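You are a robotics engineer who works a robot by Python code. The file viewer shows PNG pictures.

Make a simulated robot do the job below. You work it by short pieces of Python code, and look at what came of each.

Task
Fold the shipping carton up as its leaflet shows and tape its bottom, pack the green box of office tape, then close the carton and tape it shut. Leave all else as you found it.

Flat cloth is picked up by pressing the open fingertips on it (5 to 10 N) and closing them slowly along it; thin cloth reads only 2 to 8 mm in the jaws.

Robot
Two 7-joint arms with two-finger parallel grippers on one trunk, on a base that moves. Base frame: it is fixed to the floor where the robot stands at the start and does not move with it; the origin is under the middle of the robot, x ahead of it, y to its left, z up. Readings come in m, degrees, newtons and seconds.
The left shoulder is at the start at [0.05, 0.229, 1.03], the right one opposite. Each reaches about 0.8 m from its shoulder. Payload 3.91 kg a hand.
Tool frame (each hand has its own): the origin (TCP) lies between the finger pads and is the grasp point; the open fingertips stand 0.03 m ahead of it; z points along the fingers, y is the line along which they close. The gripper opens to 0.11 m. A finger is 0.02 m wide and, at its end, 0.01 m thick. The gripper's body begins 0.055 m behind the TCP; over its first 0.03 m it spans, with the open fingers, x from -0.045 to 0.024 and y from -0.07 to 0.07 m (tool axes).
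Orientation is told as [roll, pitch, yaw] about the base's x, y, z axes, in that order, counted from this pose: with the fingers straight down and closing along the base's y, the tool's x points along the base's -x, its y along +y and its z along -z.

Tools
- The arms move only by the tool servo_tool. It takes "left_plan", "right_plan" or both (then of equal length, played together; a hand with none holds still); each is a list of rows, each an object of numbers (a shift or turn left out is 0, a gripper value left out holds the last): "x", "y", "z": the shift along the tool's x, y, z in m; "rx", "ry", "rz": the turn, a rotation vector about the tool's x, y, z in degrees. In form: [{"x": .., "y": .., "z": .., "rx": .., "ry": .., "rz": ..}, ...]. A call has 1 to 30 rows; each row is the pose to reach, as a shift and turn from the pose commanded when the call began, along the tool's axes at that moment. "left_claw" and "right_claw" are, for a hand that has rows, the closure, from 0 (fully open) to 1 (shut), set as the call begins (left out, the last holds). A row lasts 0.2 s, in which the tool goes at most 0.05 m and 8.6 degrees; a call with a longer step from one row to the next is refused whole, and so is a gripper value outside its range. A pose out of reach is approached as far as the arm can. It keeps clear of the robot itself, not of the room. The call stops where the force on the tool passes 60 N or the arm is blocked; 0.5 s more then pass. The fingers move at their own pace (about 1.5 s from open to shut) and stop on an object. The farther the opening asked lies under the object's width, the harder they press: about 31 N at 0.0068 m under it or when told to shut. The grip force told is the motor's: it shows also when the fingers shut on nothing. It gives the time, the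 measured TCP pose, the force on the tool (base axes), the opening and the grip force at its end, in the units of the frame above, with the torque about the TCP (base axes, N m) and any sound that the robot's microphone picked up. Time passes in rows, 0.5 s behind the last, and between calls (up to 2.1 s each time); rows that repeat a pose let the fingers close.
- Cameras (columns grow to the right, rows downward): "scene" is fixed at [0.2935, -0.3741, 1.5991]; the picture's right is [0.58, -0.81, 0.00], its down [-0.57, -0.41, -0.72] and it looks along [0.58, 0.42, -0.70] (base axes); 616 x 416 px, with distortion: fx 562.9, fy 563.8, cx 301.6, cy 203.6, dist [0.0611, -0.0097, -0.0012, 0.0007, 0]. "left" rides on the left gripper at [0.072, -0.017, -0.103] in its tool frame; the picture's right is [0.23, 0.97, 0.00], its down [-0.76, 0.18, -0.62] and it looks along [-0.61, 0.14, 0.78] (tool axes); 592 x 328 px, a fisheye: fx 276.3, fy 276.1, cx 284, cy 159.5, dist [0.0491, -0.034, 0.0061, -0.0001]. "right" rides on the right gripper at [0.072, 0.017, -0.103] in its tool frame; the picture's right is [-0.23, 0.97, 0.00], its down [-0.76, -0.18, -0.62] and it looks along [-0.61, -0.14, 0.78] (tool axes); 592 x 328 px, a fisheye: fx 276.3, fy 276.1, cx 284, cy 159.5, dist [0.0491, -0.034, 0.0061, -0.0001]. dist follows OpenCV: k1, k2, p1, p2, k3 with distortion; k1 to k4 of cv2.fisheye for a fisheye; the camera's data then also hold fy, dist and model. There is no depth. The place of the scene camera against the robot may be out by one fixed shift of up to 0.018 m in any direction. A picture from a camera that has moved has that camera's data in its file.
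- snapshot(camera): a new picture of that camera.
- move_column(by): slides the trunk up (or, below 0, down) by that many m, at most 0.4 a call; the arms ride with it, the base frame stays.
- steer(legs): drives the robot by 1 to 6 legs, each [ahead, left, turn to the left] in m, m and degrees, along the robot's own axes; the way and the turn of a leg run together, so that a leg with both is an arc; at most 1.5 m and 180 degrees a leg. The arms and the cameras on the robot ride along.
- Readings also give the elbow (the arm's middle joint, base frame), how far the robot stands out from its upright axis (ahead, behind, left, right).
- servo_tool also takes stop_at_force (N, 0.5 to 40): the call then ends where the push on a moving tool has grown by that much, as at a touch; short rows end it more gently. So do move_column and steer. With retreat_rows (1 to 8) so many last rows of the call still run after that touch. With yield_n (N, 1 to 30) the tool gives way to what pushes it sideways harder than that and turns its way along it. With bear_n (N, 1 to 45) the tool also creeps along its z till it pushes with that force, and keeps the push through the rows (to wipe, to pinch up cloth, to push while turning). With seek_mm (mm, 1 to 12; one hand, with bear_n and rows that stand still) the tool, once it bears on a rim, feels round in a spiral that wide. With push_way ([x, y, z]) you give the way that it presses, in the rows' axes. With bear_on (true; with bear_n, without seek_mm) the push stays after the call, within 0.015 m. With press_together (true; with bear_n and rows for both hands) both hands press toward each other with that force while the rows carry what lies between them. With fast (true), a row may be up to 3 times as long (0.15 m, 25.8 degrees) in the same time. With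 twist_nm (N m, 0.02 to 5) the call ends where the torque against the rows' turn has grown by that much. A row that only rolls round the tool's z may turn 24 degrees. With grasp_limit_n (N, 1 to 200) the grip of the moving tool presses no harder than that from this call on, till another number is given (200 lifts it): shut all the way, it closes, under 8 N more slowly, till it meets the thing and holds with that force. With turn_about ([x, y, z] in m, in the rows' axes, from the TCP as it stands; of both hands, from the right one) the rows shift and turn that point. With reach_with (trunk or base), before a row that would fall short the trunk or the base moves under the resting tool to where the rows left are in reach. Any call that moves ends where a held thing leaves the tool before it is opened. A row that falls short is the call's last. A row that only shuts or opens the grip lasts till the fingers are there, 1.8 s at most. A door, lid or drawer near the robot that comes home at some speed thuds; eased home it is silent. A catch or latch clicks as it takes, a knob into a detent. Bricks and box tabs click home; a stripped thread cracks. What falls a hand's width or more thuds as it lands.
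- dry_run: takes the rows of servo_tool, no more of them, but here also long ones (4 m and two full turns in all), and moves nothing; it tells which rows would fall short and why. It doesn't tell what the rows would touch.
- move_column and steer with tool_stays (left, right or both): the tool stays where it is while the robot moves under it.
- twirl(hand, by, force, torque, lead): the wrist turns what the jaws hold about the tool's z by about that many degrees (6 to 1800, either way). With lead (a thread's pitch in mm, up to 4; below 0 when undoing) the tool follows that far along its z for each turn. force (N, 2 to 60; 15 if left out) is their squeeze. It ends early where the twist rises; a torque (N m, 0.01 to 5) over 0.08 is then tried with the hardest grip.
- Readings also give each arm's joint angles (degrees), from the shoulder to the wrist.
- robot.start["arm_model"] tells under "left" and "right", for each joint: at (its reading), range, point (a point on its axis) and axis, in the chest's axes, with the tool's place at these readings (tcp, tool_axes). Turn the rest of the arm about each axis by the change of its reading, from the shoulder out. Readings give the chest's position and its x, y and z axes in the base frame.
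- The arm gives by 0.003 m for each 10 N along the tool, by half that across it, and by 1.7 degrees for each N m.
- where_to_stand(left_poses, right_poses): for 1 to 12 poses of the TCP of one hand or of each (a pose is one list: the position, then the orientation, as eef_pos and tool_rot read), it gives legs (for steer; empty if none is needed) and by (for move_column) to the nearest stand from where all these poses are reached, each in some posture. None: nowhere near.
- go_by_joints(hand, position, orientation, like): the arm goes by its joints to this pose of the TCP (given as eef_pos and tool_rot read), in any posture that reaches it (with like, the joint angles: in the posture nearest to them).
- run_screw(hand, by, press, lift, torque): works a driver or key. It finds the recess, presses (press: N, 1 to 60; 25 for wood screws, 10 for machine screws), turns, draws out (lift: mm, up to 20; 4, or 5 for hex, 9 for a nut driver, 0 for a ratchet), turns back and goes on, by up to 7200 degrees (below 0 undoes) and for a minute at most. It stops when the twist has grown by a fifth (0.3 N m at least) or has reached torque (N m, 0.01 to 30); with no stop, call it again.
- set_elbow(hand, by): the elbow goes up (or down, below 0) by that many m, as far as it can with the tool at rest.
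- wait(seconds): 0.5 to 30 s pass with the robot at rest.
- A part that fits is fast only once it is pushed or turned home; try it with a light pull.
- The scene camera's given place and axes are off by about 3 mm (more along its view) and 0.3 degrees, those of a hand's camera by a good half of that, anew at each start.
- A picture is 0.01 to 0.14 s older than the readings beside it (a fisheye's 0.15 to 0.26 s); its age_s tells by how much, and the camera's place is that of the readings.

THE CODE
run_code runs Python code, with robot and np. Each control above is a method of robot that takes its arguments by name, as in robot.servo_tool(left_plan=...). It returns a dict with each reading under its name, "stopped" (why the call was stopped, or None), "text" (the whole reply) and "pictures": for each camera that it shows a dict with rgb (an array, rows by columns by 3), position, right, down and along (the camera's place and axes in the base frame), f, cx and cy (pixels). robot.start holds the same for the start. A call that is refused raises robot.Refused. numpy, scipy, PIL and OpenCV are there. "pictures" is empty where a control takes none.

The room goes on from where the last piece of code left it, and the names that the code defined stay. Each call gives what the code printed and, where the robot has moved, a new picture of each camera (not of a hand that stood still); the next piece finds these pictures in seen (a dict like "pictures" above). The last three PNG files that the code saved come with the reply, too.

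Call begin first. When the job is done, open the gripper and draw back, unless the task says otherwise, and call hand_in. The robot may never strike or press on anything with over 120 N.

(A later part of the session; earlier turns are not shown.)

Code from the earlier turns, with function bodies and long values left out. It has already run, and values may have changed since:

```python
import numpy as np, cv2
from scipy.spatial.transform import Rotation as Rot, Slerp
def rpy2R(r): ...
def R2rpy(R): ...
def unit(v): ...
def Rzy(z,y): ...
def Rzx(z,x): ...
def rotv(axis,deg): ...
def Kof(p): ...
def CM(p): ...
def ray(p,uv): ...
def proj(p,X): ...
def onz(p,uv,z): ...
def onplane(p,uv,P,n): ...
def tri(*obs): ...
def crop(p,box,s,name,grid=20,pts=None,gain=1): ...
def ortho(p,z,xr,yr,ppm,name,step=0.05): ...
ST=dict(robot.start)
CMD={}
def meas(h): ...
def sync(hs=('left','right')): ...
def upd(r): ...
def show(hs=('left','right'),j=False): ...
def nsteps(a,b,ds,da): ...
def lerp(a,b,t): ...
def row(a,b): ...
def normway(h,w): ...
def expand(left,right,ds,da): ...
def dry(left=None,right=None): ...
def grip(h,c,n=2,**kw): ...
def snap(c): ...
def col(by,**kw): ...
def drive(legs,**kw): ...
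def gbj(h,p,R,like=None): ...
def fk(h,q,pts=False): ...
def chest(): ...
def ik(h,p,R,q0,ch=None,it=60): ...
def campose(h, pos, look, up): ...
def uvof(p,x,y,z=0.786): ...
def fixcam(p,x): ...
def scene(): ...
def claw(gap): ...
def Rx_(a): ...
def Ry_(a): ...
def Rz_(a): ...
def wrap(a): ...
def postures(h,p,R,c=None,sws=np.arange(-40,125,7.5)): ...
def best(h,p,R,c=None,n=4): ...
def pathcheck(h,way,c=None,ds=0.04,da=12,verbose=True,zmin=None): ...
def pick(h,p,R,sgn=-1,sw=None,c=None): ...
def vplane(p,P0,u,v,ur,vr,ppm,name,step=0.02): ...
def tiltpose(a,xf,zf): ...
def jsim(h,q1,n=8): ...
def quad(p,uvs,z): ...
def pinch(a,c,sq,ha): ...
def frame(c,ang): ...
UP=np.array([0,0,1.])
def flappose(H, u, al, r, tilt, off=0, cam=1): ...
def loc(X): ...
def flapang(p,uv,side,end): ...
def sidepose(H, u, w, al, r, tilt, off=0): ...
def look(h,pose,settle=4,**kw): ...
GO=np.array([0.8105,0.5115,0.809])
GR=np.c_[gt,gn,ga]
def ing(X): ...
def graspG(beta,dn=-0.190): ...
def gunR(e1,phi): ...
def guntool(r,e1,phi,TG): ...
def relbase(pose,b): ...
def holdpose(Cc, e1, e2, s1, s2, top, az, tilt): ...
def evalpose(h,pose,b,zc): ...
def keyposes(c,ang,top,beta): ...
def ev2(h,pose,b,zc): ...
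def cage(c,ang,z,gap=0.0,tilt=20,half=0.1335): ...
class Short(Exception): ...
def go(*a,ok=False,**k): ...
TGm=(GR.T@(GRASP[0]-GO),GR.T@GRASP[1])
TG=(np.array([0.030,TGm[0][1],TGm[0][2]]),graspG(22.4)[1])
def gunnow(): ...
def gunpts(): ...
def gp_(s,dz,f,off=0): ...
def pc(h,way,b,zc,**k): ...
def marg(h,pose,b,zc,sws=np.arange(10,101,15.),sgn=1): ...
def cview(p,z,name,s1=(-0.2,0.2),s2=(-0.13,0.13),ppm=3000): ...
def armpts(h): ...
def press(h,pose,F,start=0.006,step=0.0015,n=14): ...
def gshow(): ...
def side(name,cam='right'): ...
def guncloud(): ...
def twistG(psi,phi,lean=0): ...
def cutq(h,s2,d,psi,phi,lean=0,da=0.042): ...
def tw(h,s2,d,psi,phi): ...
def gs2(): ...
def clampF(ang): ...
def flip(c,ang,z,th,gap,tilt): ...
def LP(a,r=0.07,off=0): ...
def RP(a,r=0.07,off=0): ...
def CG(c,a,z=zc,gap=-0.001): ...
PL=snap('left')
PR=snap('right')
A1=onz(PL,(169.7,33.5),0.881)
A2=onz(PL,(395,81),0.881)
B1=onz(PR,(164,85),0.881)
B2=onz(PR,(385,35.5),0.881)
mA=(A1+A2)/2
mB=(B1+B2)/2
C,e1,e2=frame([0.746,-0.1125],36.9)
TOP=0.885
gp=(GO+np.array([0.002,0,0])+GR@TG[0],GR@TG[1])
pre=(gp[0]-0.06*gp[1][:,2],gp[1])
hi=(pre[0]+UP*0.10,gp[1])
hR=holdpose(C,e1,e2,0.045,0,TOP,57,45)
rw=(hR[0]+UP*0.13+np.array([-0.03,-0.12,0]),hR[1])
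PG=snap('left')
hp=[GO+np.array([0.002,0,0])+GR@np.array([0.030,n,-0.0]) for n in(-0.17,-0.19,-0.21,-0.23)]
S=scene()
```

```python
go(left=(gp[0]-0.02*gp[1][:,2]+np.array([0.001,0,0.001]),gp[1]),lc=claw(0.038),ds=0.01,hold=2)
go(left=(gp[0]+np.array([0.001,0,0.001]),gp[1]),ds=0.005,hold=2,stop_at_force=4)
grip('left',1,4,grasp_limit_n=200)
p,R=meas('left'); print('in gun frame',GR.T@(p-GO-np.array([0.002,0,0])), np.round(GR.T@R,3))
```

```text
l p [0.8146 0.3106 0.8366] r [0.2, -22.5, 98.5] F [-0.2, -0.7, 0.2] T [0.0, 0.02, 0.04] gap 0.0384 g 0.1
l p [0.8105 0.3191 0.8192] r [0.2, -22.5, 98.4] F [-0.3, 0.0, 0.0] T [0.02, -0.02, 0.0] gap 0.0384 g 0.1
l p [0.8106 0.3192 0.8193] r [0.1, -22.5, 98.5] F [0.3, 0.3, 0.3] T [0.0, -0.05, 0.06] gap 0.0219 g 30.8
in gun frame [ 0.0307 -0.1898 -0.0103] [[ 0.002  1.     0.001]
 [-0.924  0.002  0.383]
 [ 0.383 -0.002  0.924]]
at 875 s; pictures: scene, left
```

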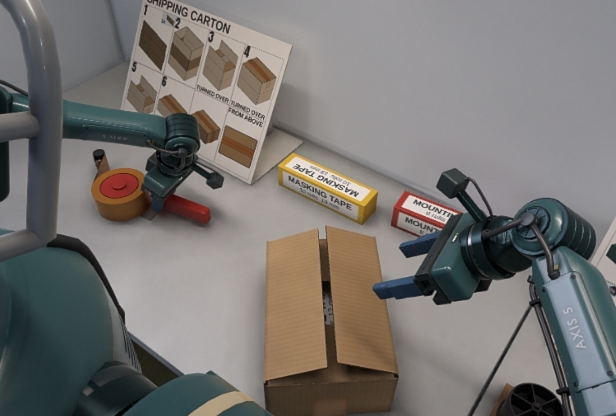

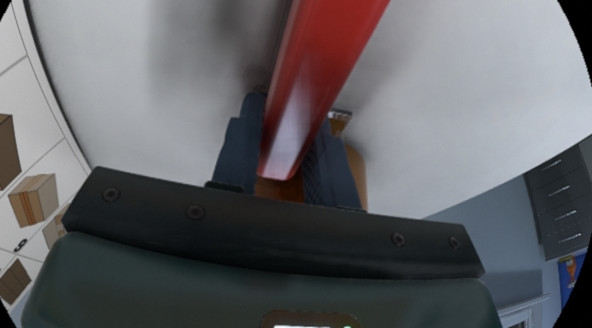

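```python
GPB=meas('left'); GPBc=CMD['left']
TG=(np.array([0.030,-0.1903,-0.0103]),graspG(22.5)[1])
up1=(CMD['left'][0]+UP*0.12,CMD['left'][1])
gu=guntool([0.72,0.22,0.93],e1,0,TG)
Rm=Rot.from_matrix(up1[1]); Rd=Rot.from_matrix(up1[1].T@gu[1]); print(np.degrees(Rd.magnitude()))
mid=(np.array([0.78,0.30,1.02]),(Rm*Rot.from_rotvec(Rd.as_rotvec()*0.5)).as_matrix())
print(gu[0])
for P_ in (up1,mid,gu):
    G=P_[1]@TG[1].T; print('roller',np.round(P_[0]-G@TG[0],3))
dry(left=[up1,mid,gu])
go(left=(CMD['left'][0]+UP*0.02,None),ds=0.005,hold=2)
go(left=up1,ds=0.02,hold=2)
```

```text
93.32616467055975
[0.6898 0.2102 1.1203]
roller [0.814 0.511 0.93 ]
roller [0.772 0.434 0.882]
roller [0.72 0.22 0.93]
every row is in reach
l p [0.8117 0.3184 0.8383] r [0.4, -22.3, 98.5] F [0.2, 0.2, -3.0] T [-0.3, -0.15, -0.01] gap 0.0219 g 31.1
l p [0.8124 0.3175 0.9389] r [0.5, -22.3, 98.5] F [0.6, 0.2, -4.0] T [-0.27, -0.13, 0.01] gap 0.0219 g 31.2
at 877 s; pictures: scene, left
```

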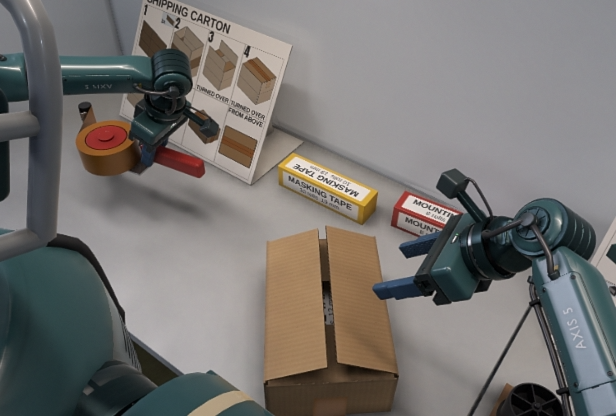

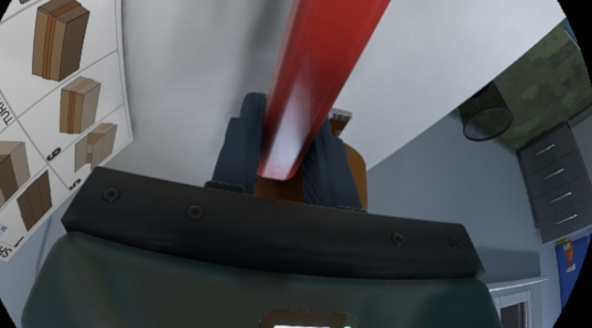

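```python
go(left=[mid,gu],ds=0.02,da=5,hold=3)
show(j=True); gshow()
S=scene(); X=gunpts(); crop(S,(60,40,300,260),4,'c.png',pts=X)
```

```text
l p [0.6923 0.2097 1.1171] r [-0.2, 67.2, 126.5] F [0.6, -0.3, -4.3] T [0.06, -0.07, 0.03] gap 0.0219 g 30.9
l p [0.6923 0.2097 1.1171] r [-0.2, 67.2, 126.5] F [0.6, -0.3, -4.3] T [0.06, -0.07, 0.03] gap 0.0219 g 30.9 J [77.8, 98.9, -72.8, 135.9, -55.0, 29.2, -32.9] el [0.3391, 0.5171, 1.1781]
r p [ 0.7511 -0.2267  1.0428] r [-0.4, 45.0, -86.2] F [0.7, -0.3, -0.8] T [0.01, -0.01, -0.02] gap 0.0698 g 0.1 J [80.2, 63.9, -75.6, 101.2, -54.1, 73.0, -61.9] el [0.5071, -0.5197, 1.1434]
roller [ 0.1807 -0.2805  0.0418] phi 0.1 F(e1,e2,z) [ 0.3  0.6 -0.2] T [0.01 0.09 0.03] gap 0.0219 | R F [ 0.4  0.7 -0.8] None []
at 882 s; pictures: scene, left, c.png
```

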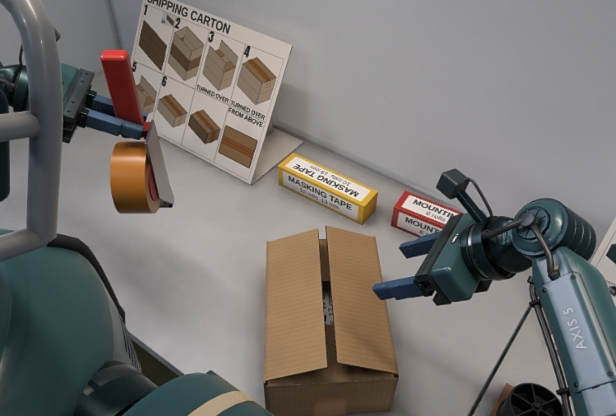

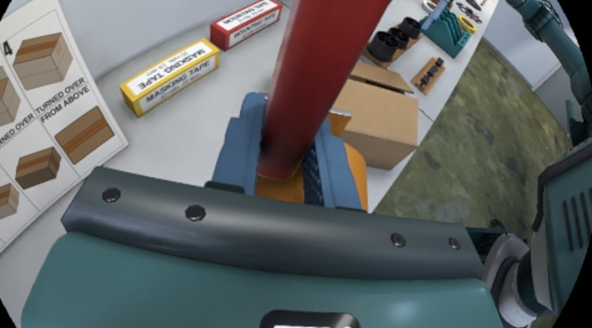

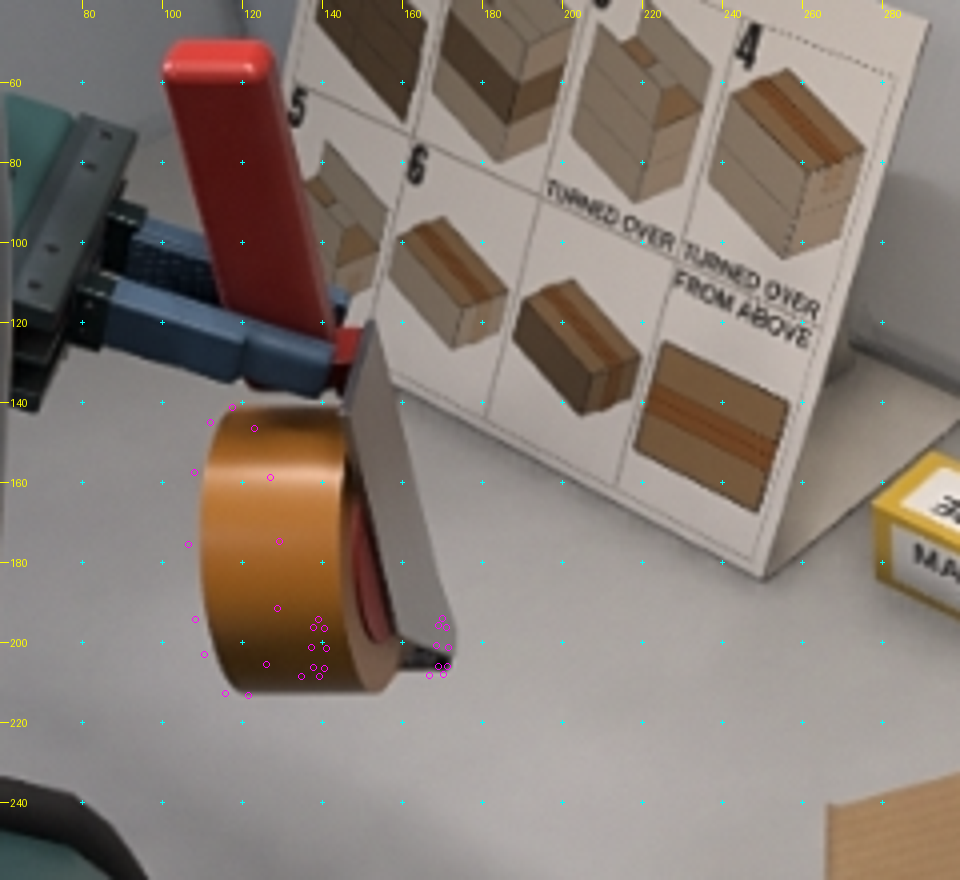

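```python
b=ST['robot x, y, heading']; print(b)
drive([[0.21-b[0],-0.10-b[1],0]],tool_stays='both')
show(j=True)
go(left=guntool([0.70,0.12,0.90],e1,0,TG),ds=0.02,hold=1)
col(1.03-ST['chest position'][2],tool_stays='both')
show(j=True)
```

```text
[0.308, -0.0173, -0.6]
l p [0.6909 0.2054 1.1175] r [-0.2, 67.1, 126.5] F [0.0, 0.5, -5.2] T [0.08, -0.05, 0.01] gap 0.0219 g 31.2
r p [ 0.7527 -0.2309  1.041 ] r [-0.4, 45.0, -86.2] F [0.2, -0.3, 0.9] T [-0.03, -0.01, 0.0] gap 0.0698 g 0.0
base [0.2101, -0.1085, -0.8]
l p [0.6909 0.2054 1.1175] r [-0.2, 67.1, 126.5] F [0.0, 0.5, -5.2] T [0.08, -0.05, 0.01] gap 0.0219 g 31.2 J [77.8, 87.6, -72.7, 107.6, -41.3, 42.5, -53.1] el [0.2972, 0.431, 1.1675]
r p [ 0.7527 -0.2309  1.041 ] r [-0.4, 45.0, -86.2] F [0.2, -0.3, 0.9] T [-0.03, -0.01, 0.0] gap 0.0698 g 0.0 J [82.9, 39.8, -76.4, 76.7, -58.4, 74.4, -61.7] el [0.5026, -0.5189, 1.1398]
l p [0.6685 0.1113 1.0888] r [0.6, 67.6, 127.2] F [-0.9, 0.0, -4.3] T [0.06, -0.04, -0.01] gap 0.0219 g 31.3
l p [0.6689 0.1116 1.0899] r [0.4, 67.5, 127.0] F [0.6, -0.1, -5.1] T [0.13, 0.01, 0.03] gap 0.0219 g 30.6
r p [ 0.7528 -0.2304  1.0415] r [-0.3, 45.2, -86.3] F [-0.8, 0.4, 0.3] T [-0.03, 0.03, -0.03] gap 0.0698 g 0.0
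chest [0.2116, -0.1031, 1.0297]
l p [0.6689 0.1116 1.0899] r [0.4, 67.5, 127.0] F [0.6, -0.1, -5.1] T [0.13, 0.01, 0.03] gap 0.0219 g 30.6 J [95.2, 78.2, -69.2, 117.2, -62.4, 46.0, -14.0] el [0.3491, 0.4248, 1.0448]
r p [ 0.7528 -0.2304  1.0415] r [-0.3, 45.2, -86.3] F [-0.8, 0.4, 0.3] T [-0.03, 0.03, -0.03] gap 0.0698 g 0.0 J [97.2, 35.9, -73.8, 69.5, -53.4, 86.1, -54.3] el [0.5153, -0.5024, 1.0684]
at 890 s; pictures: scene, left
```

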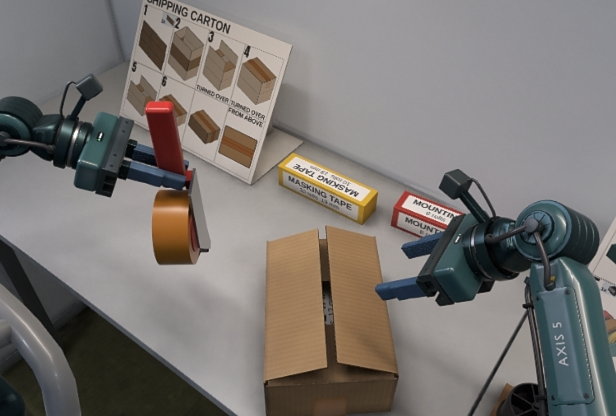

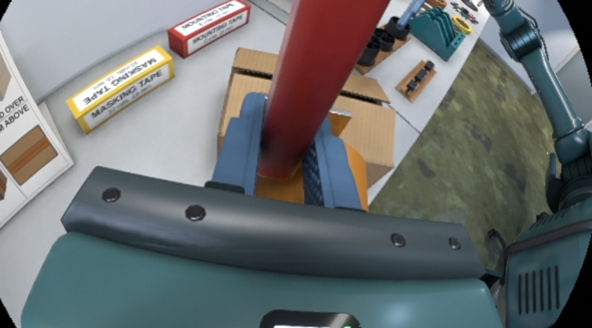

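```python
hR=holdpose(C,e1,e2,0.045,0,TOP,57,45)
pre1=gp_(-0.17,0.07,8); pre2=gp_(-0.165,-0.041,8)
WLp=[gp_(-0.12,0.08,4,-0.12),pre1,pre2,gp_(-0.139,-0.041,8),gp_(-0.139,-0.002,8),gp_(-0.131,0.008,8),gp_(-0.085,0.0075,5),gp_(0.0,0.0075,0),gp_(0.06,0.0075,-8)]
for w in WLp: print(np.round(w[0],3))
print(np.round(loc(gunnow()[0]),3))
dry(left=WLp)
dry(right=[(hR[0]+UP*0.06,hR[1]),hR,holdpose(C,e1,e2,-0.04,0.066,TOP,75,45)])
```

```text
[ 0.537 -0.106  1.153]
[ 0.559 -0.24   1.139]
[ 0.563 -0.237  1.028]
[ 0.584 -0.221  1.028]
[ 0.584 -0.221  1.067]
[ 0.59  -0.217  1.077]
[ 0.635 -0.183  1.079]
[ 0.716 -0.122  1.083]
[ 0.785 -0.07   1.085]
[ 0.102 -0.215  0.9  ]
every row is in reach
every row is in reach
at 890 s; pictures: scene
```

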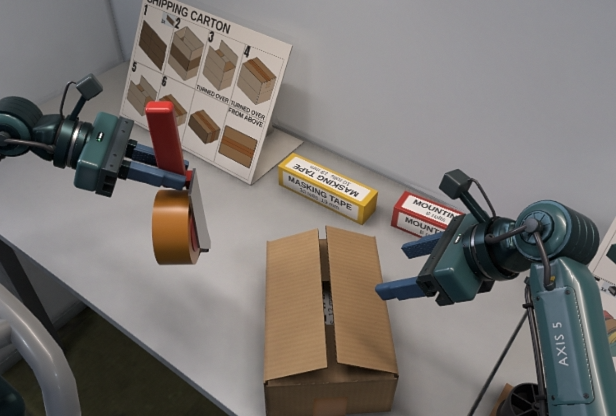

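```python
go(right=(hR[0]+UP*0.07,hR[1]),rc=claw(0.07),ds=0.02,hold=1)
go(right=(hR[0]+UP*0.012,hR[1]),ds=0.008,hold=1)
press('right',hR,12)
go(right=(None,None),hold=3,q=True)
PR=snap('right'); S=scene()
cview(S,TOP,'c.png')
```

```text
r p [ 0.7846 -0.1088  0.9836] r [-0.4, 44.9, -86.3] F [-0.7, 0.1, -0.5] T [0.02, 0.01, 0.0] gap 0.0698 g 0.1
r p [ 0.7831 -0.1071  0.9267] r [0.0, 44.8, -85.9] F [0.3, -0.1, 2.1] T [0.07, 0.01, -0.01] gap 0.0698 g 0.0
!! off right 0.0069 0.4
r p [ 0.7825 -0.1075  0.9119] r [0.2, 45.3, -85.7] F [1.8, -2.1, 14.3] T [0.13, 0.17, 0.14] gap 0.07 g 0.0
!! off right 0.0069 0.4
at 902 s; pictures: scene, right, c.png
```

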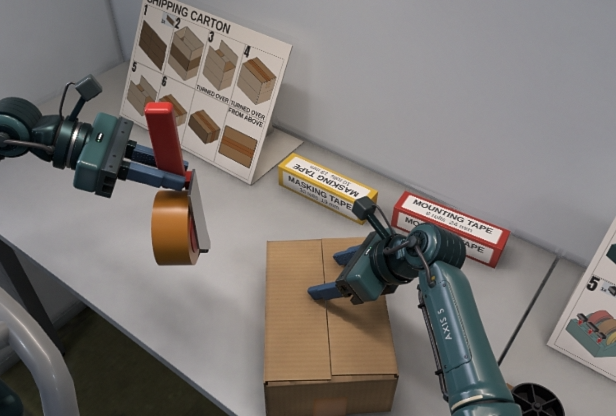

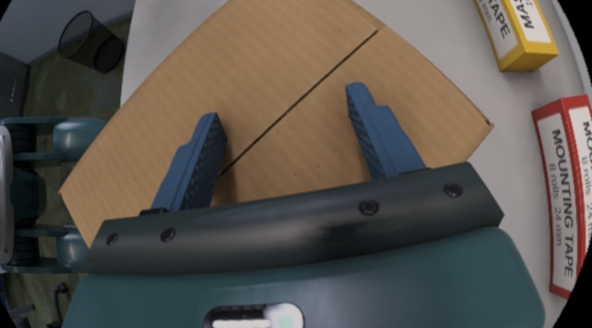

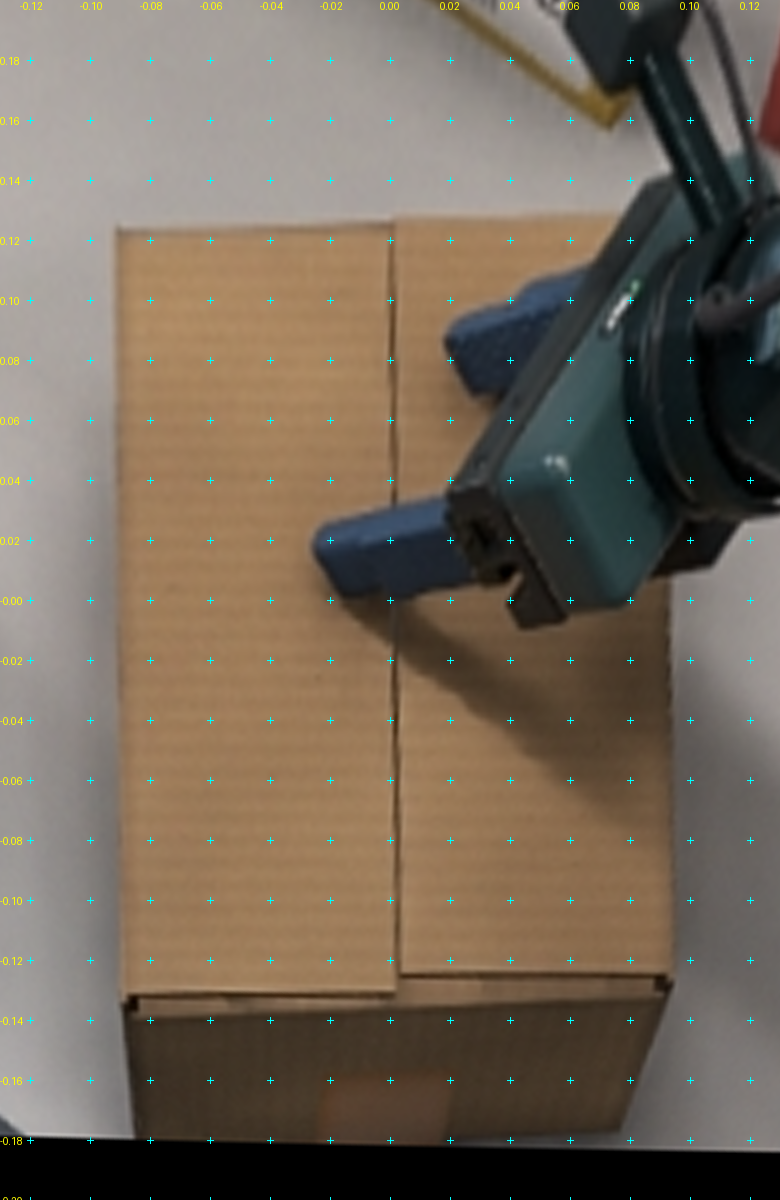

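```python
OFF=0.001
pre1=gp_(-0.17,0.07,8,OFF); pre2=gp_(-0.162,-0.037,8,OFF)
go(left=[gp_(0.05,0.07,2,-0.20),gp_(-0.12,0.08,4,-0.12),pre1],ds=0.02,hold=1,q=True); gshow()
go(left=pre2,ds=0.012,hold=4,q=True); gshow(); show(j=True)
S=scene(); crop(S,(200,230,440,416),4,'c.png',pts=gunpts())
```

```text
roller [-0.1713  0.0015  0.0684] phi 7.9 F(e1,e2,z) [-0.   0.4 -0.4] T [ 0.05  0.07 -0.03] gap 0.0219 | R F [-0.2  2.7 13.5] None []
roller [-0.1585  0.0024 -0.0364] phi 8.1 F(e1,e2,z) [ 0.7  0.  -0.7] T [0.04 0.   0.04] gap 0.0219 | R F [-0.3  1.9 15. ] None []
l p [ 0.5694 -0.2356  1.0328] r [-20.4, 66.1, 108.2] F [0.6, 0.4, -4.8] T [0.03, 0.02, 0.04] gap 0.0219 g 31.0 J [108.3, 14.8, -87.8, 127.5, -139.4, 63.1, 75.8] el [0.557, 0.1824, 1.1265]
r p [ 0.7824 -0.1075  0.9119] r [0.2, 45.4, -85.9] F [0.9, -1.7, 15.0] T [0.13, 0.13, 0.02] gap 0.0698 g 0.0 J [85.5, 20.2, -78.1, 63.2, -61.7, 70.0, -56.8] el [0.5541, -0.4244, 1.0107]
at 911 s; pictures: scene, left, c.png
```

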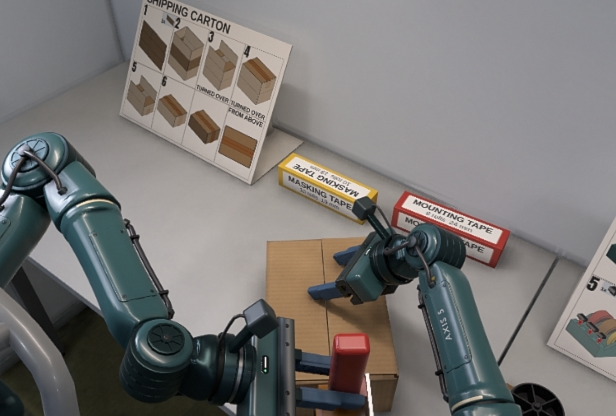

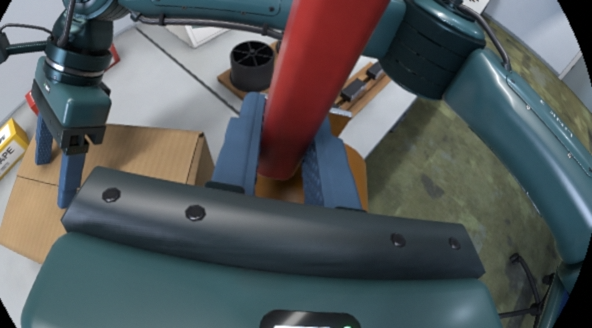

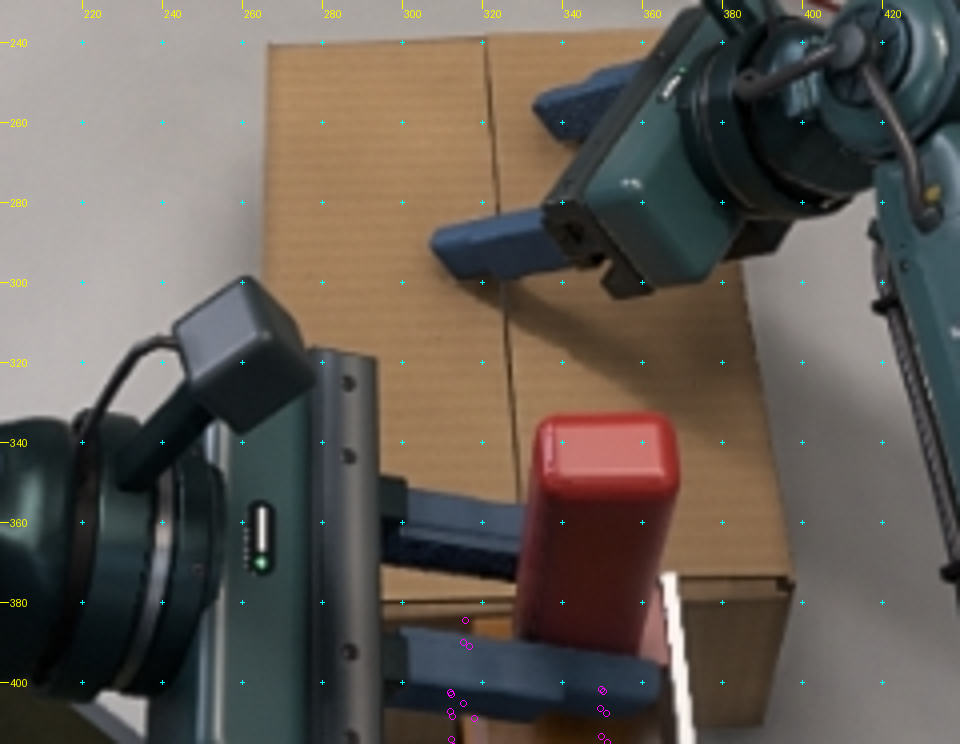

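```python
s=-0.154
while s<-0.130:
    go(left=gp_(s,-0.037,8,OFF),ds=0.004,hold=2,q=True); print(round(s,4),end=' '); F=gshow()
    if F[0]<-4.5: break
    s+=0.002
sW=s
```

```text
-0.154 roller [-0.1522  0.0016 -0.0374] phi 8.1 F(e1,e2,z) [ 1.4 -0.4 -0.5] T [0.08 0.04 0.  ] gap 0.0219 | R F [-0.6  1.3 13.6] None []
-0.152 roller [-0.151   0.0029 -0.037 ] phi 8.1 F(e1,e2,z) [0.2 0.9 0.3] T [0.06 0.02 0.  ] gap 0.0219 | R F [ 0.1  2.4 13. ] None []
-0.15 roller [-0.1481  0.0018 -0.037 ] phi 8.1 F(e1,e2,z) [-0.4 -0.8  0.7] T [0.03 0.01 0.  ] gap 0.0219 | R F [-0.5  1.1 13.5] None []
-0.148 roller [-0.1477  0.0012 -0.0378] phi 7.8 F(e1,e2,z) [-1.9 -0.2  0.3] T [ 0.03 -0.25 -0.01] gap 0.0219 | R F [-0.4  1.  13.2] None []
-0.146 roller [-0.1487  0.0006 -0.038 ] phi 7.4 F(e1,e2,z) [-3.   0.4 -0.4] T [ 0.05 -0.51  0.02] gap 0.0219 | R F [ 0.2  1.5 13.5] None []
>> ['heard: rip']
-0.144 roller [-0.1475  0.0026 -0.0377] phi 7.0 F(e1,e2,z) [-4.1  0.2  0.9] T [ 0.02 -0.63  0.02] gap 0.0219 | R F [ 0.2  1.1 12.9] None []
-0.142 roller [-0.1471  0.0016 -0.0376] phi 6.7 F(e1,e2,z) [-5.  -0.2  0.5] T [ 0.01 -0.81 -0.01] gap 0.0219 | R F [-0.5  1.7 13.3] None []
at 916 s; pictures: scene, left
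```

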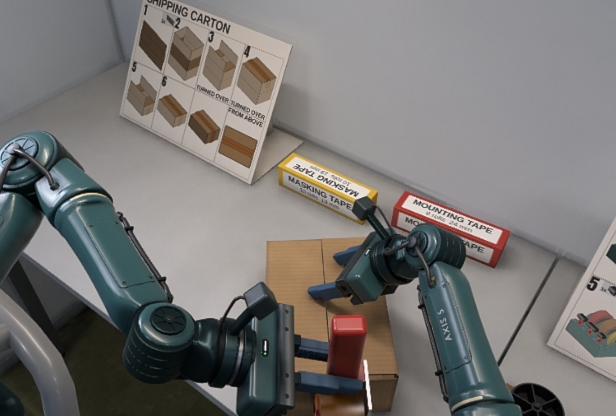

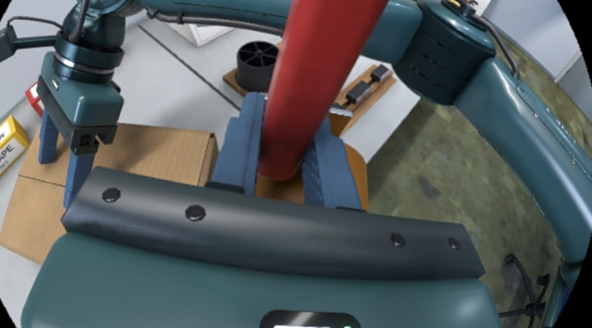

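```python
d=-0.0022
def step(s,dz,f,ds=0.004,hold=0):
    go(left=gp_(s,dz,f,OFF),ds=ds,da=3,hold=hold,q=True); print((round(s,4),round(dz,4),f),end=' '); return gshow()
for s,dz in [(-0.139,-0.028),(-0.139,-0.018),(-0.139,-0.008),(-0.139,-0.002),(-0.138,0.003),(-0.136,0.0065),(-0.131,0.008)]:
    F=step(s+d,dz,8,ds=0.003)
    if np.linalg.norm(F)>16: break
```

```text
(-0.1412, -0.028, 8) roller [-0.1469  0.0006 -0.0299] phi 6.6 F(e1,e2,z) [-5.3 -0.1 -0.2] T [-0.01 -0.87  0.03] gap 0.0222 | R F [ 0.5  0.9 14.3] None []
>> ['heard: rip']
(-0.1412, -0.018, 8) roller [-0.1465  0.0026 -0.0197] phi 6.9 F(e1,e2,z) [-3.6 -0.4 -0.9] T [ 0.08 -0.73  0.  ] gap 0.0222 | R F [-0.9  1.4 14. ] None []
(-0.1412, -0.008, 8) roller [-0.1466  0.0012 -0.0094] phi 7.0 F(e1,e2,z) [-3.7  0.1 -0.5] T [ 0.04 -0.66  0.01] gap 0.0222 | R F [-0.   1.  13.3] None []
(-0.1412, -0.002, 8) roller [-0.1467  0.0014 -0.0049] phi 6.8 F(e1,e2,z) [-4.5  0.1  0.1] T [ 0.05 -0.75  0.03] gap 0.0222 | R F [ 0.7  1.1 12.3] None []
>> ['heard: rip']
(-0.1402, 0.003, 8) roller [-0.1435  0.002   0.001 ] phi 7.3 F(e1,e2,z) [-4.7 -0.2  2.3] T [ 0.   -0.49 -0.01] gap 0.0222 | R F [-0.5  1.7 12.6] None []
(-0.1382, 0.0065, 8) roller [-0.1409  0.0008  0.0055] phi 7.5 F(e1,e2,z) [-2.8 -0.3  0.6] T [ 0.05 -0.39  0.03] gap 0.0222 | R F [-0.4  2.3 13.2] None []
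(-0.1332, 0.008, 8) roller [-0.1384  0.0029  0.0091] phi 6.9 F(e1,e2,z) [-4.1  0.   4.1] T [ 0.07 -0.65  0.  ] gap 0.0222 | R F [ 0.4  1.7 12.2] None []
at 922 s; pictures: scene, left
```

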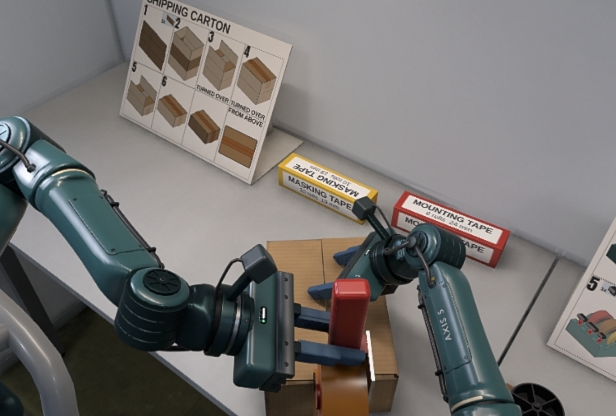

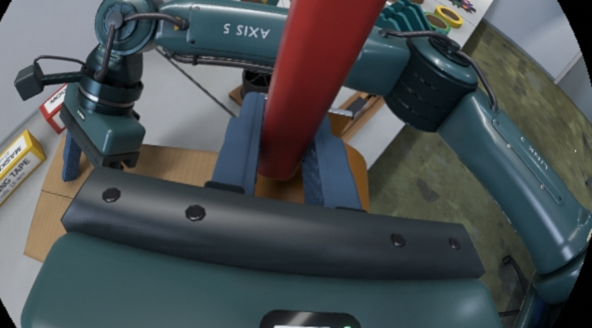

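```python
for s,dz in [(-0.127,0.008),(-0.12,0.008),(-0.11,0.0075),(-0.098,0.0075),(-0.085,0.0075)]:
    F=step(s,dz,8,ds=0.004)
    if np.linalg.norm(F)>18: break
show(j=True)
```

```text
(-0.127, 0.008, 8) roller [-0.1361  0.003   0.0089] phi 6.4 F(e1,e2,z) [-8.   0.1  7.6] T [ 0.05 -1.03  0.02] gap 0.0221 | R F [ 1.8  3.4 12.3] None []
(-0.12, 0.008, 8) roller [-0.1294  0.0057  0.0098] phi 6.2 F(e1,e2,z) [-8.   0.4  9.4] T [-0.06 -1.04  0.03] gap 0.0229 | R F [ 1.1  1.8 12.8] None []
!! off left 0.0078 2.1
(-0.11, 0.0075, 8) roller [-0.1212  0.0049  0.0118] phi 6.1 F(e1,e2,z) [-8.3  1.4 11.1] T [-0.21 -1.13 -0.05] gap 0.0244 | R F [ 2.   0.9 13.3] None []
!! off left 0.009 2.4
(-0.098, 0.0075, 8) roller [-0.1087  0.0073  0.0137] phi 6.0 F(e1,e2,z) [-9.7  1.5 13. ] T [-0.33 -1.23 -0.04] gap 0.0256 | R F [ 2.9  1.8 11.5] None []
!! off left 0.0093 2.6
(-0.085, 0.0075, 8) roller [-0.0967  0.0061  0.014 ] phi 5.8 F(e1,e2,z) [-8.4  1.1 16.4] T [-0.36 -1.33 -0.07] gap 0.0272 | R F [ 2.7  1.9 12.4] None []
l p [ 0.6238 -0.1926  1.0849] r [-15.9, 68.2, 111.8] F [-6.1, -5.9, 12.3] T [-1.09, 0.85, -0.07] gap 0.0272 g 31.0 J [111.1, 27.2, -85.1, 121.8, -126.5, 50.0, 61.9] el [0.5308, 0.2462, 1.1326]
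r p [ 0.7822 -0.1075  0.9119] r [0.3, 45.4, -86.0] F [3.3, 0.1, 12.4] T [0.18, 0.15, -0.04] gap 0.0697 g 0.1 J [85.5, 20.1, -78.1, 63.1, -61.7, 69.9, -56.7] el [0.5556, -0.4257, 1.0086]
at 926 s; pictures: scene, left
```

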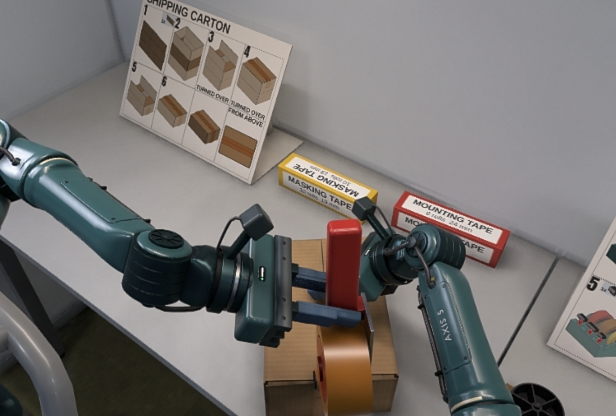

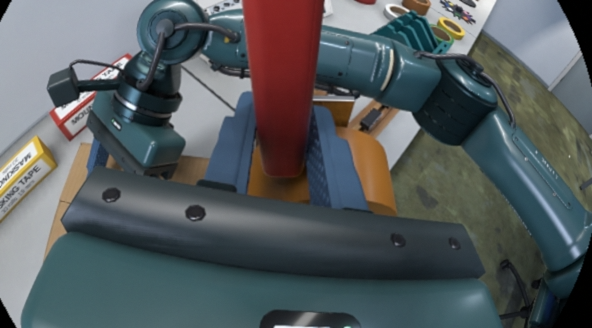

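```python
S=scene(); crop(S,(240,200,440,416),5,'c.png',pts=gunpts(),gain=1.3)
PL=snap('left'); crop(PL,(150,0,450,230),4,'a.png',gain=1.2)
PR=snap('right'); crop(PR,(0,0,592,328),2,'b.png',gain=1.2)
gshow()
```

```text
roller [-0.0967  0.0061  0.014 ] phi 5.8 F(e1,e2,z) [-8.4  1.1 16.4] T [-0.36 -1.33 -0.07] gap 0.0272 | R F [ 2.7  1.9 12.4] None []
at 926 s; pictures: c.png, a.png, b.png
```

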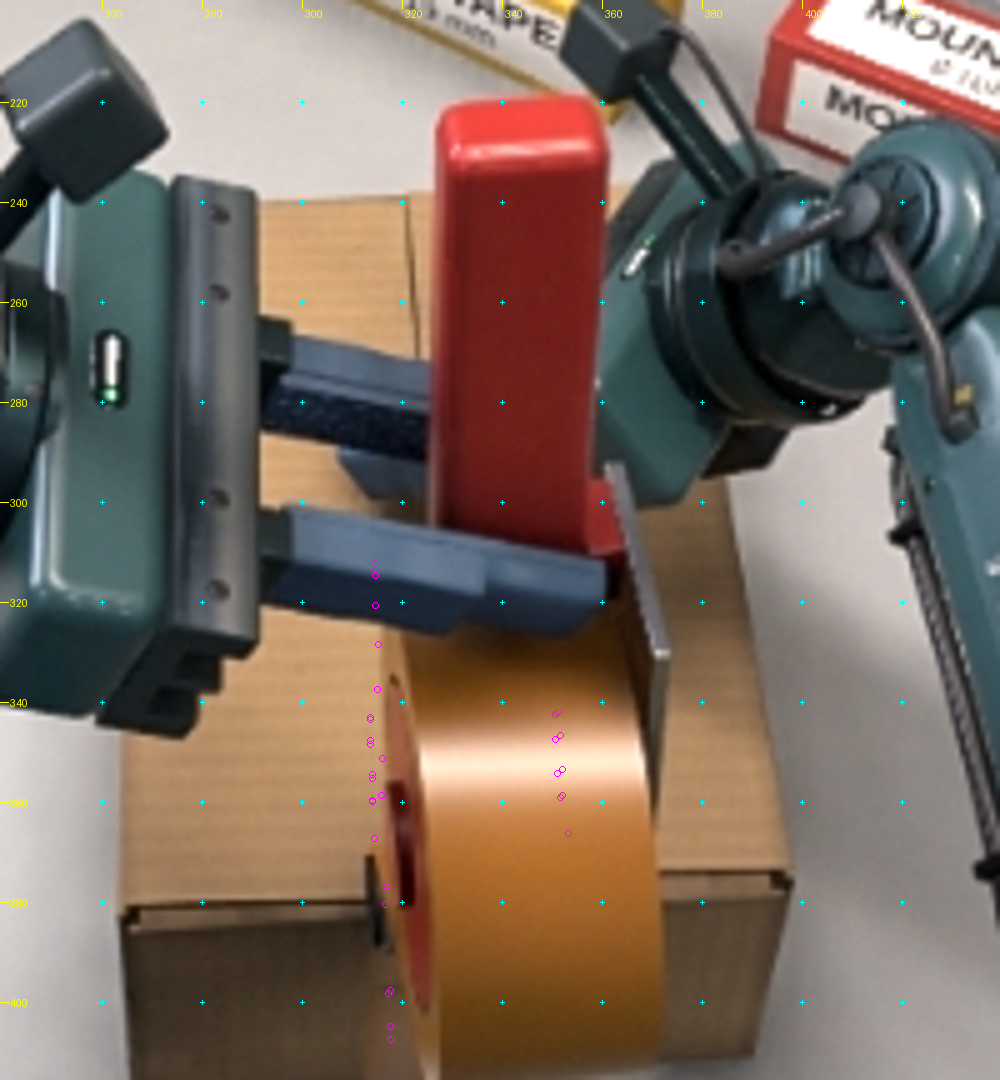

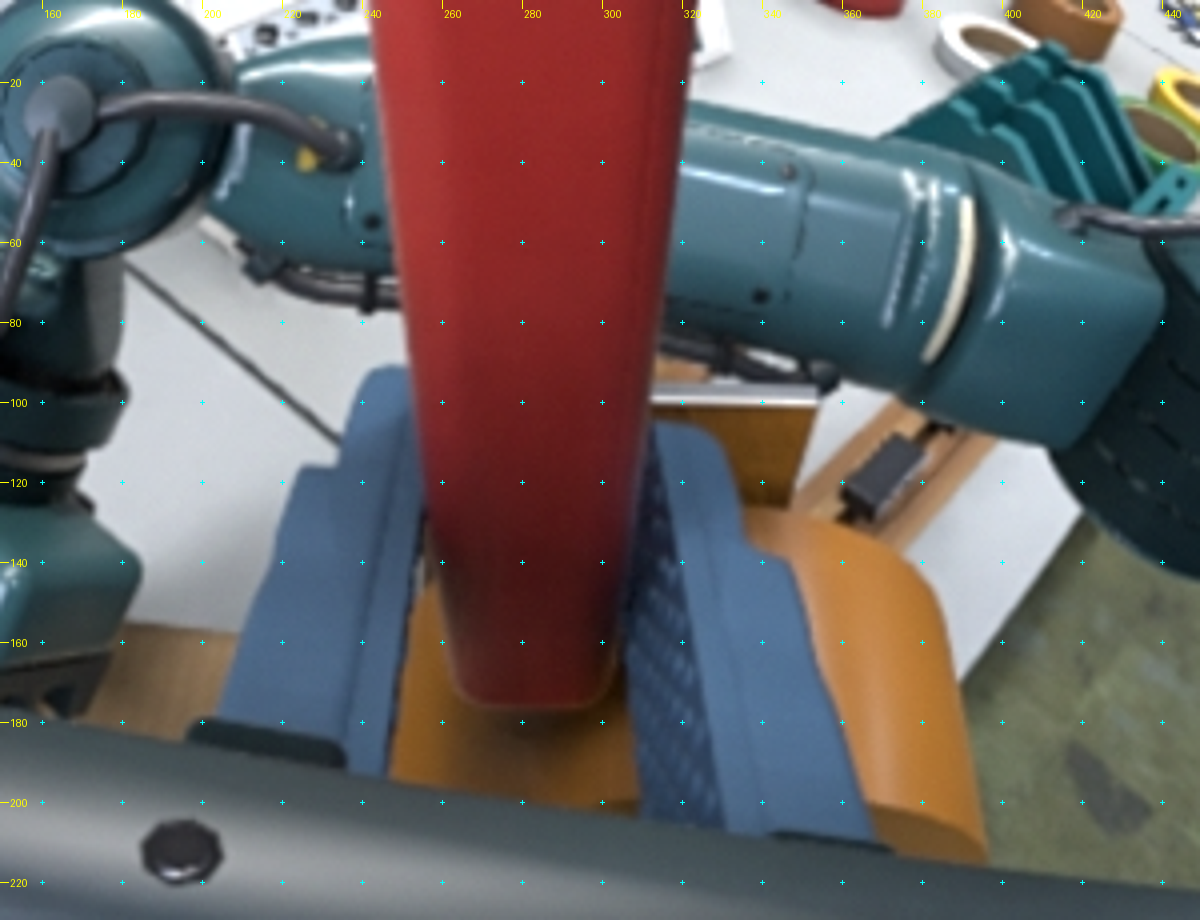

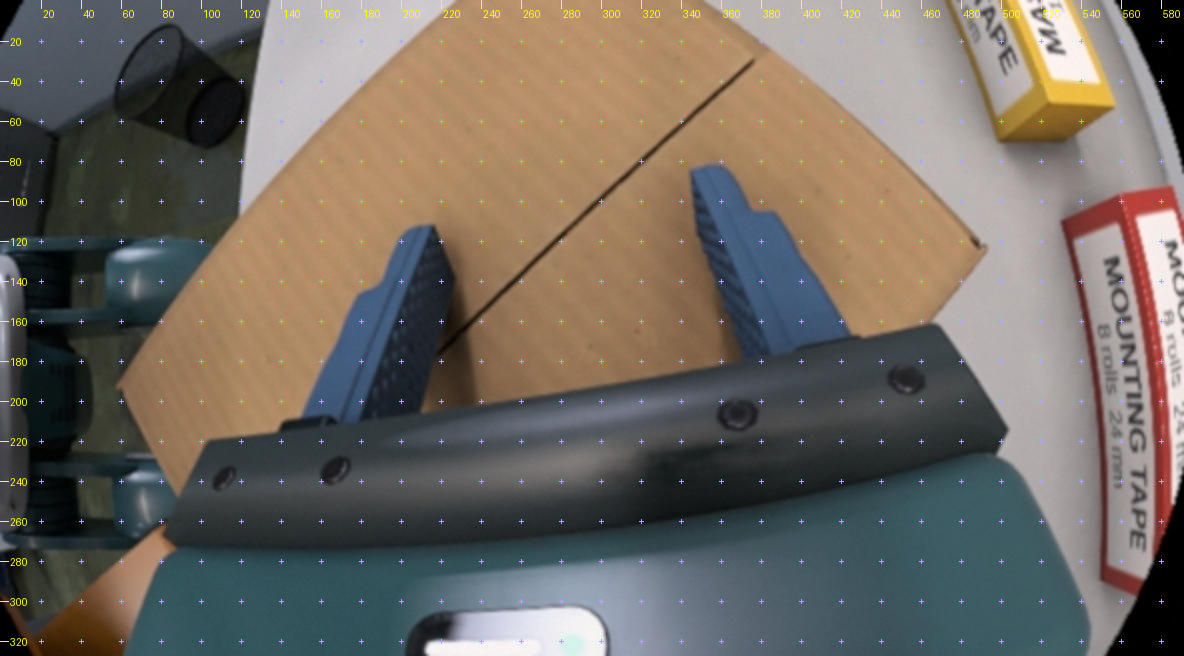

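```python
for s,dz in [(-0.098,0.008),(-0.11,0.008),(-0.12,0.008),(-0.127,0.008),(-0.133,0.008)]:
    F=step(s,dz,8,ds=0.004,hold=1)
go(left=(None,None),hold=4,q=True); gshow()
S=scene(); crop(S,(240,200,440,416),5,'c.png',pts=gunpts(),gain=1.3)
PL=snap('left'); crop(PL,(150,0,450,230),4,'a.png',gain=1.2)
```

```text
(-0.098, 0.008, 8) roller [-0.1032  0.0055  0.0094] phi 6.7 F(e1,e2,z) [-6.   2.4  4.4] T [-0.39 -0.91 -0.08] gap 0.0268 | R F [ 0.5  1.3 13.1] None []
(-0.11, 0.008, 8) roller [-0.1101  0.0018  0.0077] phi 7.6 F(e1,e2,z) [-3.4  0.2  0.7] T [ 0.06 -0.47 -0.01] gap 0.0258 | R F [ 0.4  1.4 12.5] None []
(-0.12, 0.008, 8) roller [-0.1211  0.0029  0.0084] phi 7.6 F(e1,e2,z) [-3.  -0.1  1.5] T [-0.04 -0.45 -0.02] gap 0.0245 | R F [ 0.4  1.  12.7] None []
(-0.127, 0.008, 8) roller [-0.1287  0.0021  0.0061] phi 7.7 F(e1,e2,z) [-2.   0.1  0.3] T [ 0.06 -0.34  0.  ] gap 0.0236 | R F [ 0.2  1.7 13.3] None []
(-0.133, 0.008, 8) roller [-0.1326  0.002   0.0071] phi 7.8 F(e1,e2,z) [-2.5 -0.1  1.8] T [ 0.1  -0.3   0.01] gap 0.0229 | R F [-0.   1.7 14.1] None []
roller [-0.1331  0.0022  0.007 ] phi 7.7 F(e1,e2,z) [-3.1  0.1  1.9] T [ 0.06 -0.33 -0.02] gap 0.0226 | R F [-0.2  1.5 13.5] None []
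at 932 s; pictures: scene, left, c.png, a.png
```

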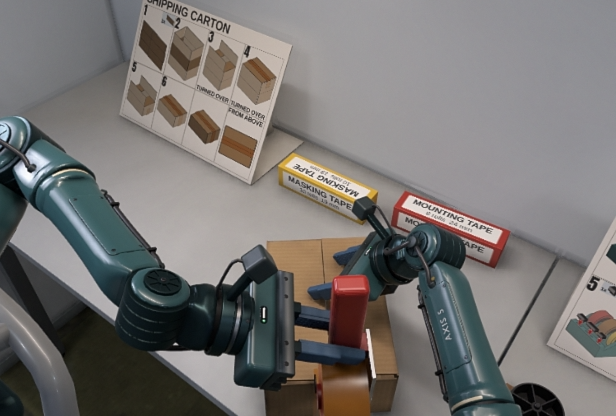

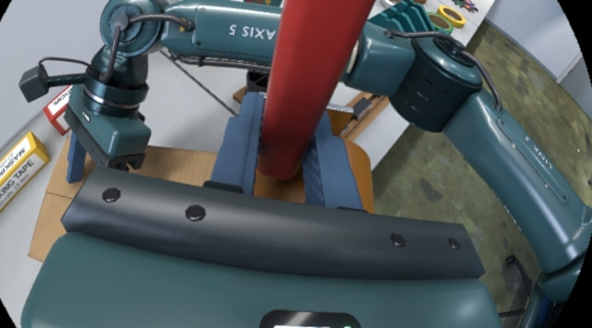

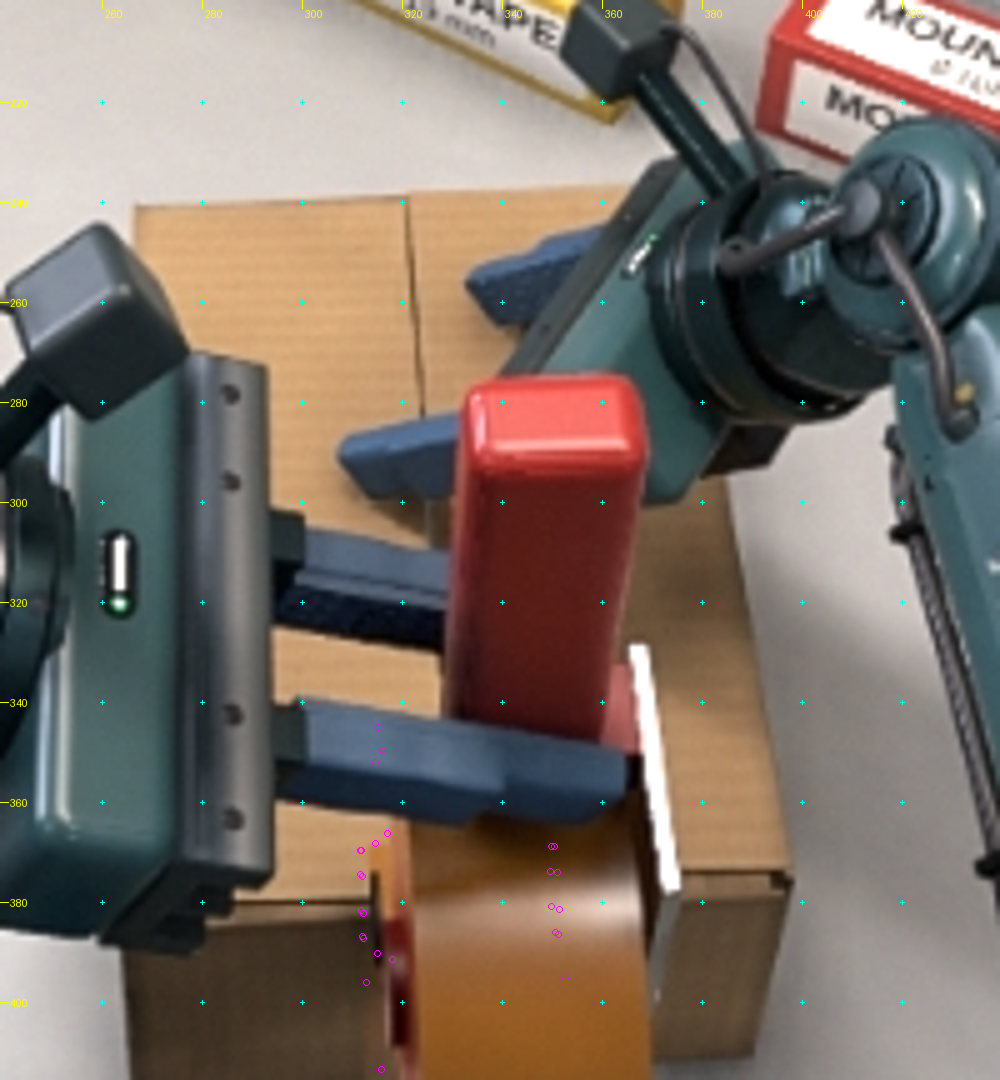

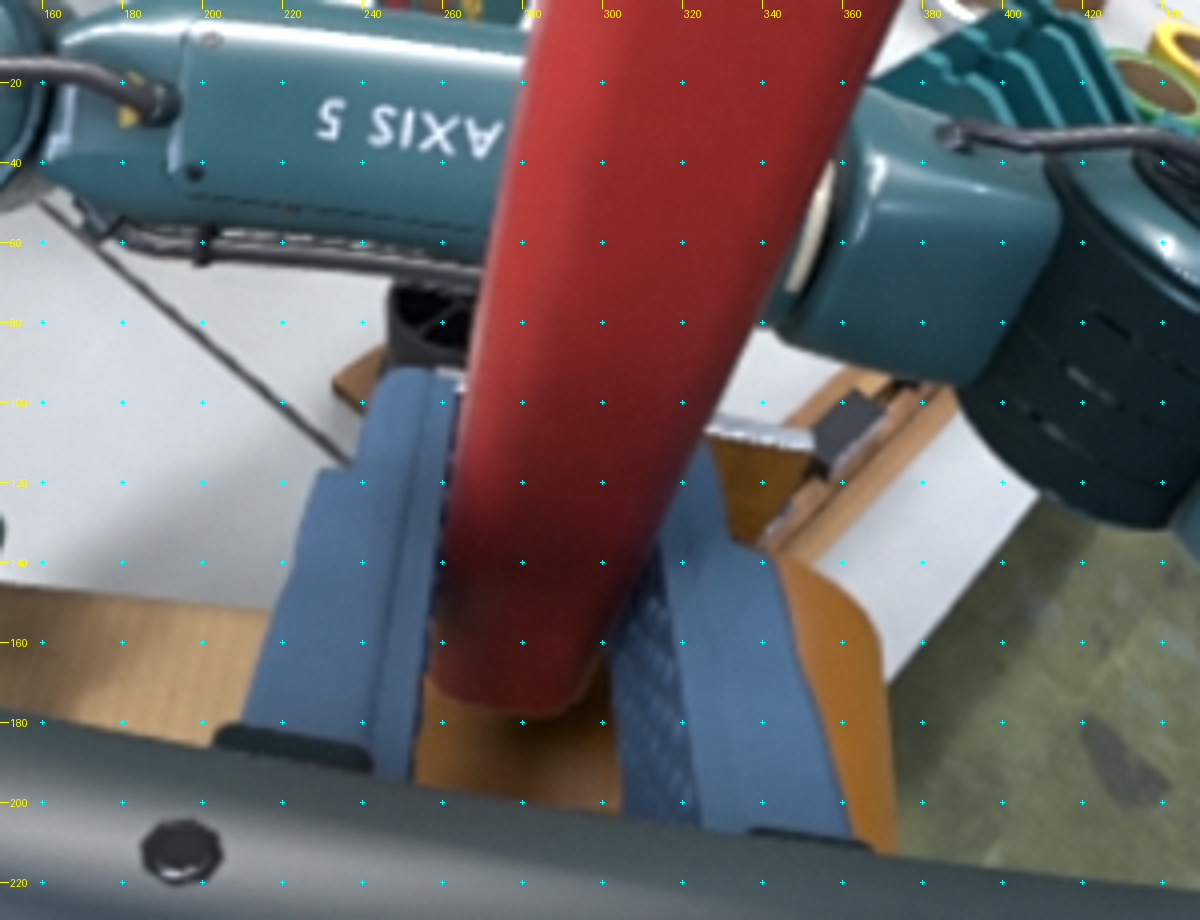

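```python
for s,dz in [(-0.1335,0.0105),(-0.1335,0.0125),(-0.132,0.014),(-0.129,0.014),(-0.126,0.0135)]:
    F=step(s,dz,8,ds=0.002,hold=2)
    if ST['left_finger_gap']>0.0232: break
S=scene(); crop(S,(240,200,440,416),5,'c.png',pts=gunpts(),gain=1.3)
```

```text
(-0.1335, 0.0105, 8) roller [-0.1309  0.001   0.0099] phi 8.5 F(e1,e2,z) [-0.3 -0.3 -0.2] T [ 0.08  0.06 -0.01] gap 0.022 | R F [-0.   1.5 13.3] None []
(-0.1335, 0.0125, 8) roller [-0.1307  0.0026  0.0122] phi 8.3 F(e1,e2,z) [ 0.  -0.4  0.5] T [0.11 0.07 0.05] gap 0.022 | R F [ 0.6  1.7 13.6] None []
(-0.132, 0.014, 8) roller [-0.1301  0.0023  0.0137] phi 8.3 F(e1,e2,z) [-1.5 -0.2 -0.2] T [ 0.06  0.04 -0.03] gap 0.022 | R F [ 0.4  2.3 14. ] None []
(-0.129, 0.014, 8) roller [-0.1274  0.0019  0.0147] phi 8.4 F(e1,e2,z) [0.5 0.4 0.8] T [ 0.03  0.05 -0.02] gap 0.022 | R F [-0.3  1.4 13.6] None []
(-0.126, 0.0135, 8) roller [-0.1249 -0.0003  0.0143] phi 8.4 F(e1,e2,z) [-0.1  0.3 -0.5] T [0.08 0.06 0.  ] gap 0.022 | R F [-0.6  0.8 13.9] None []
at 937 s; pictures: scene, left, c.png
```

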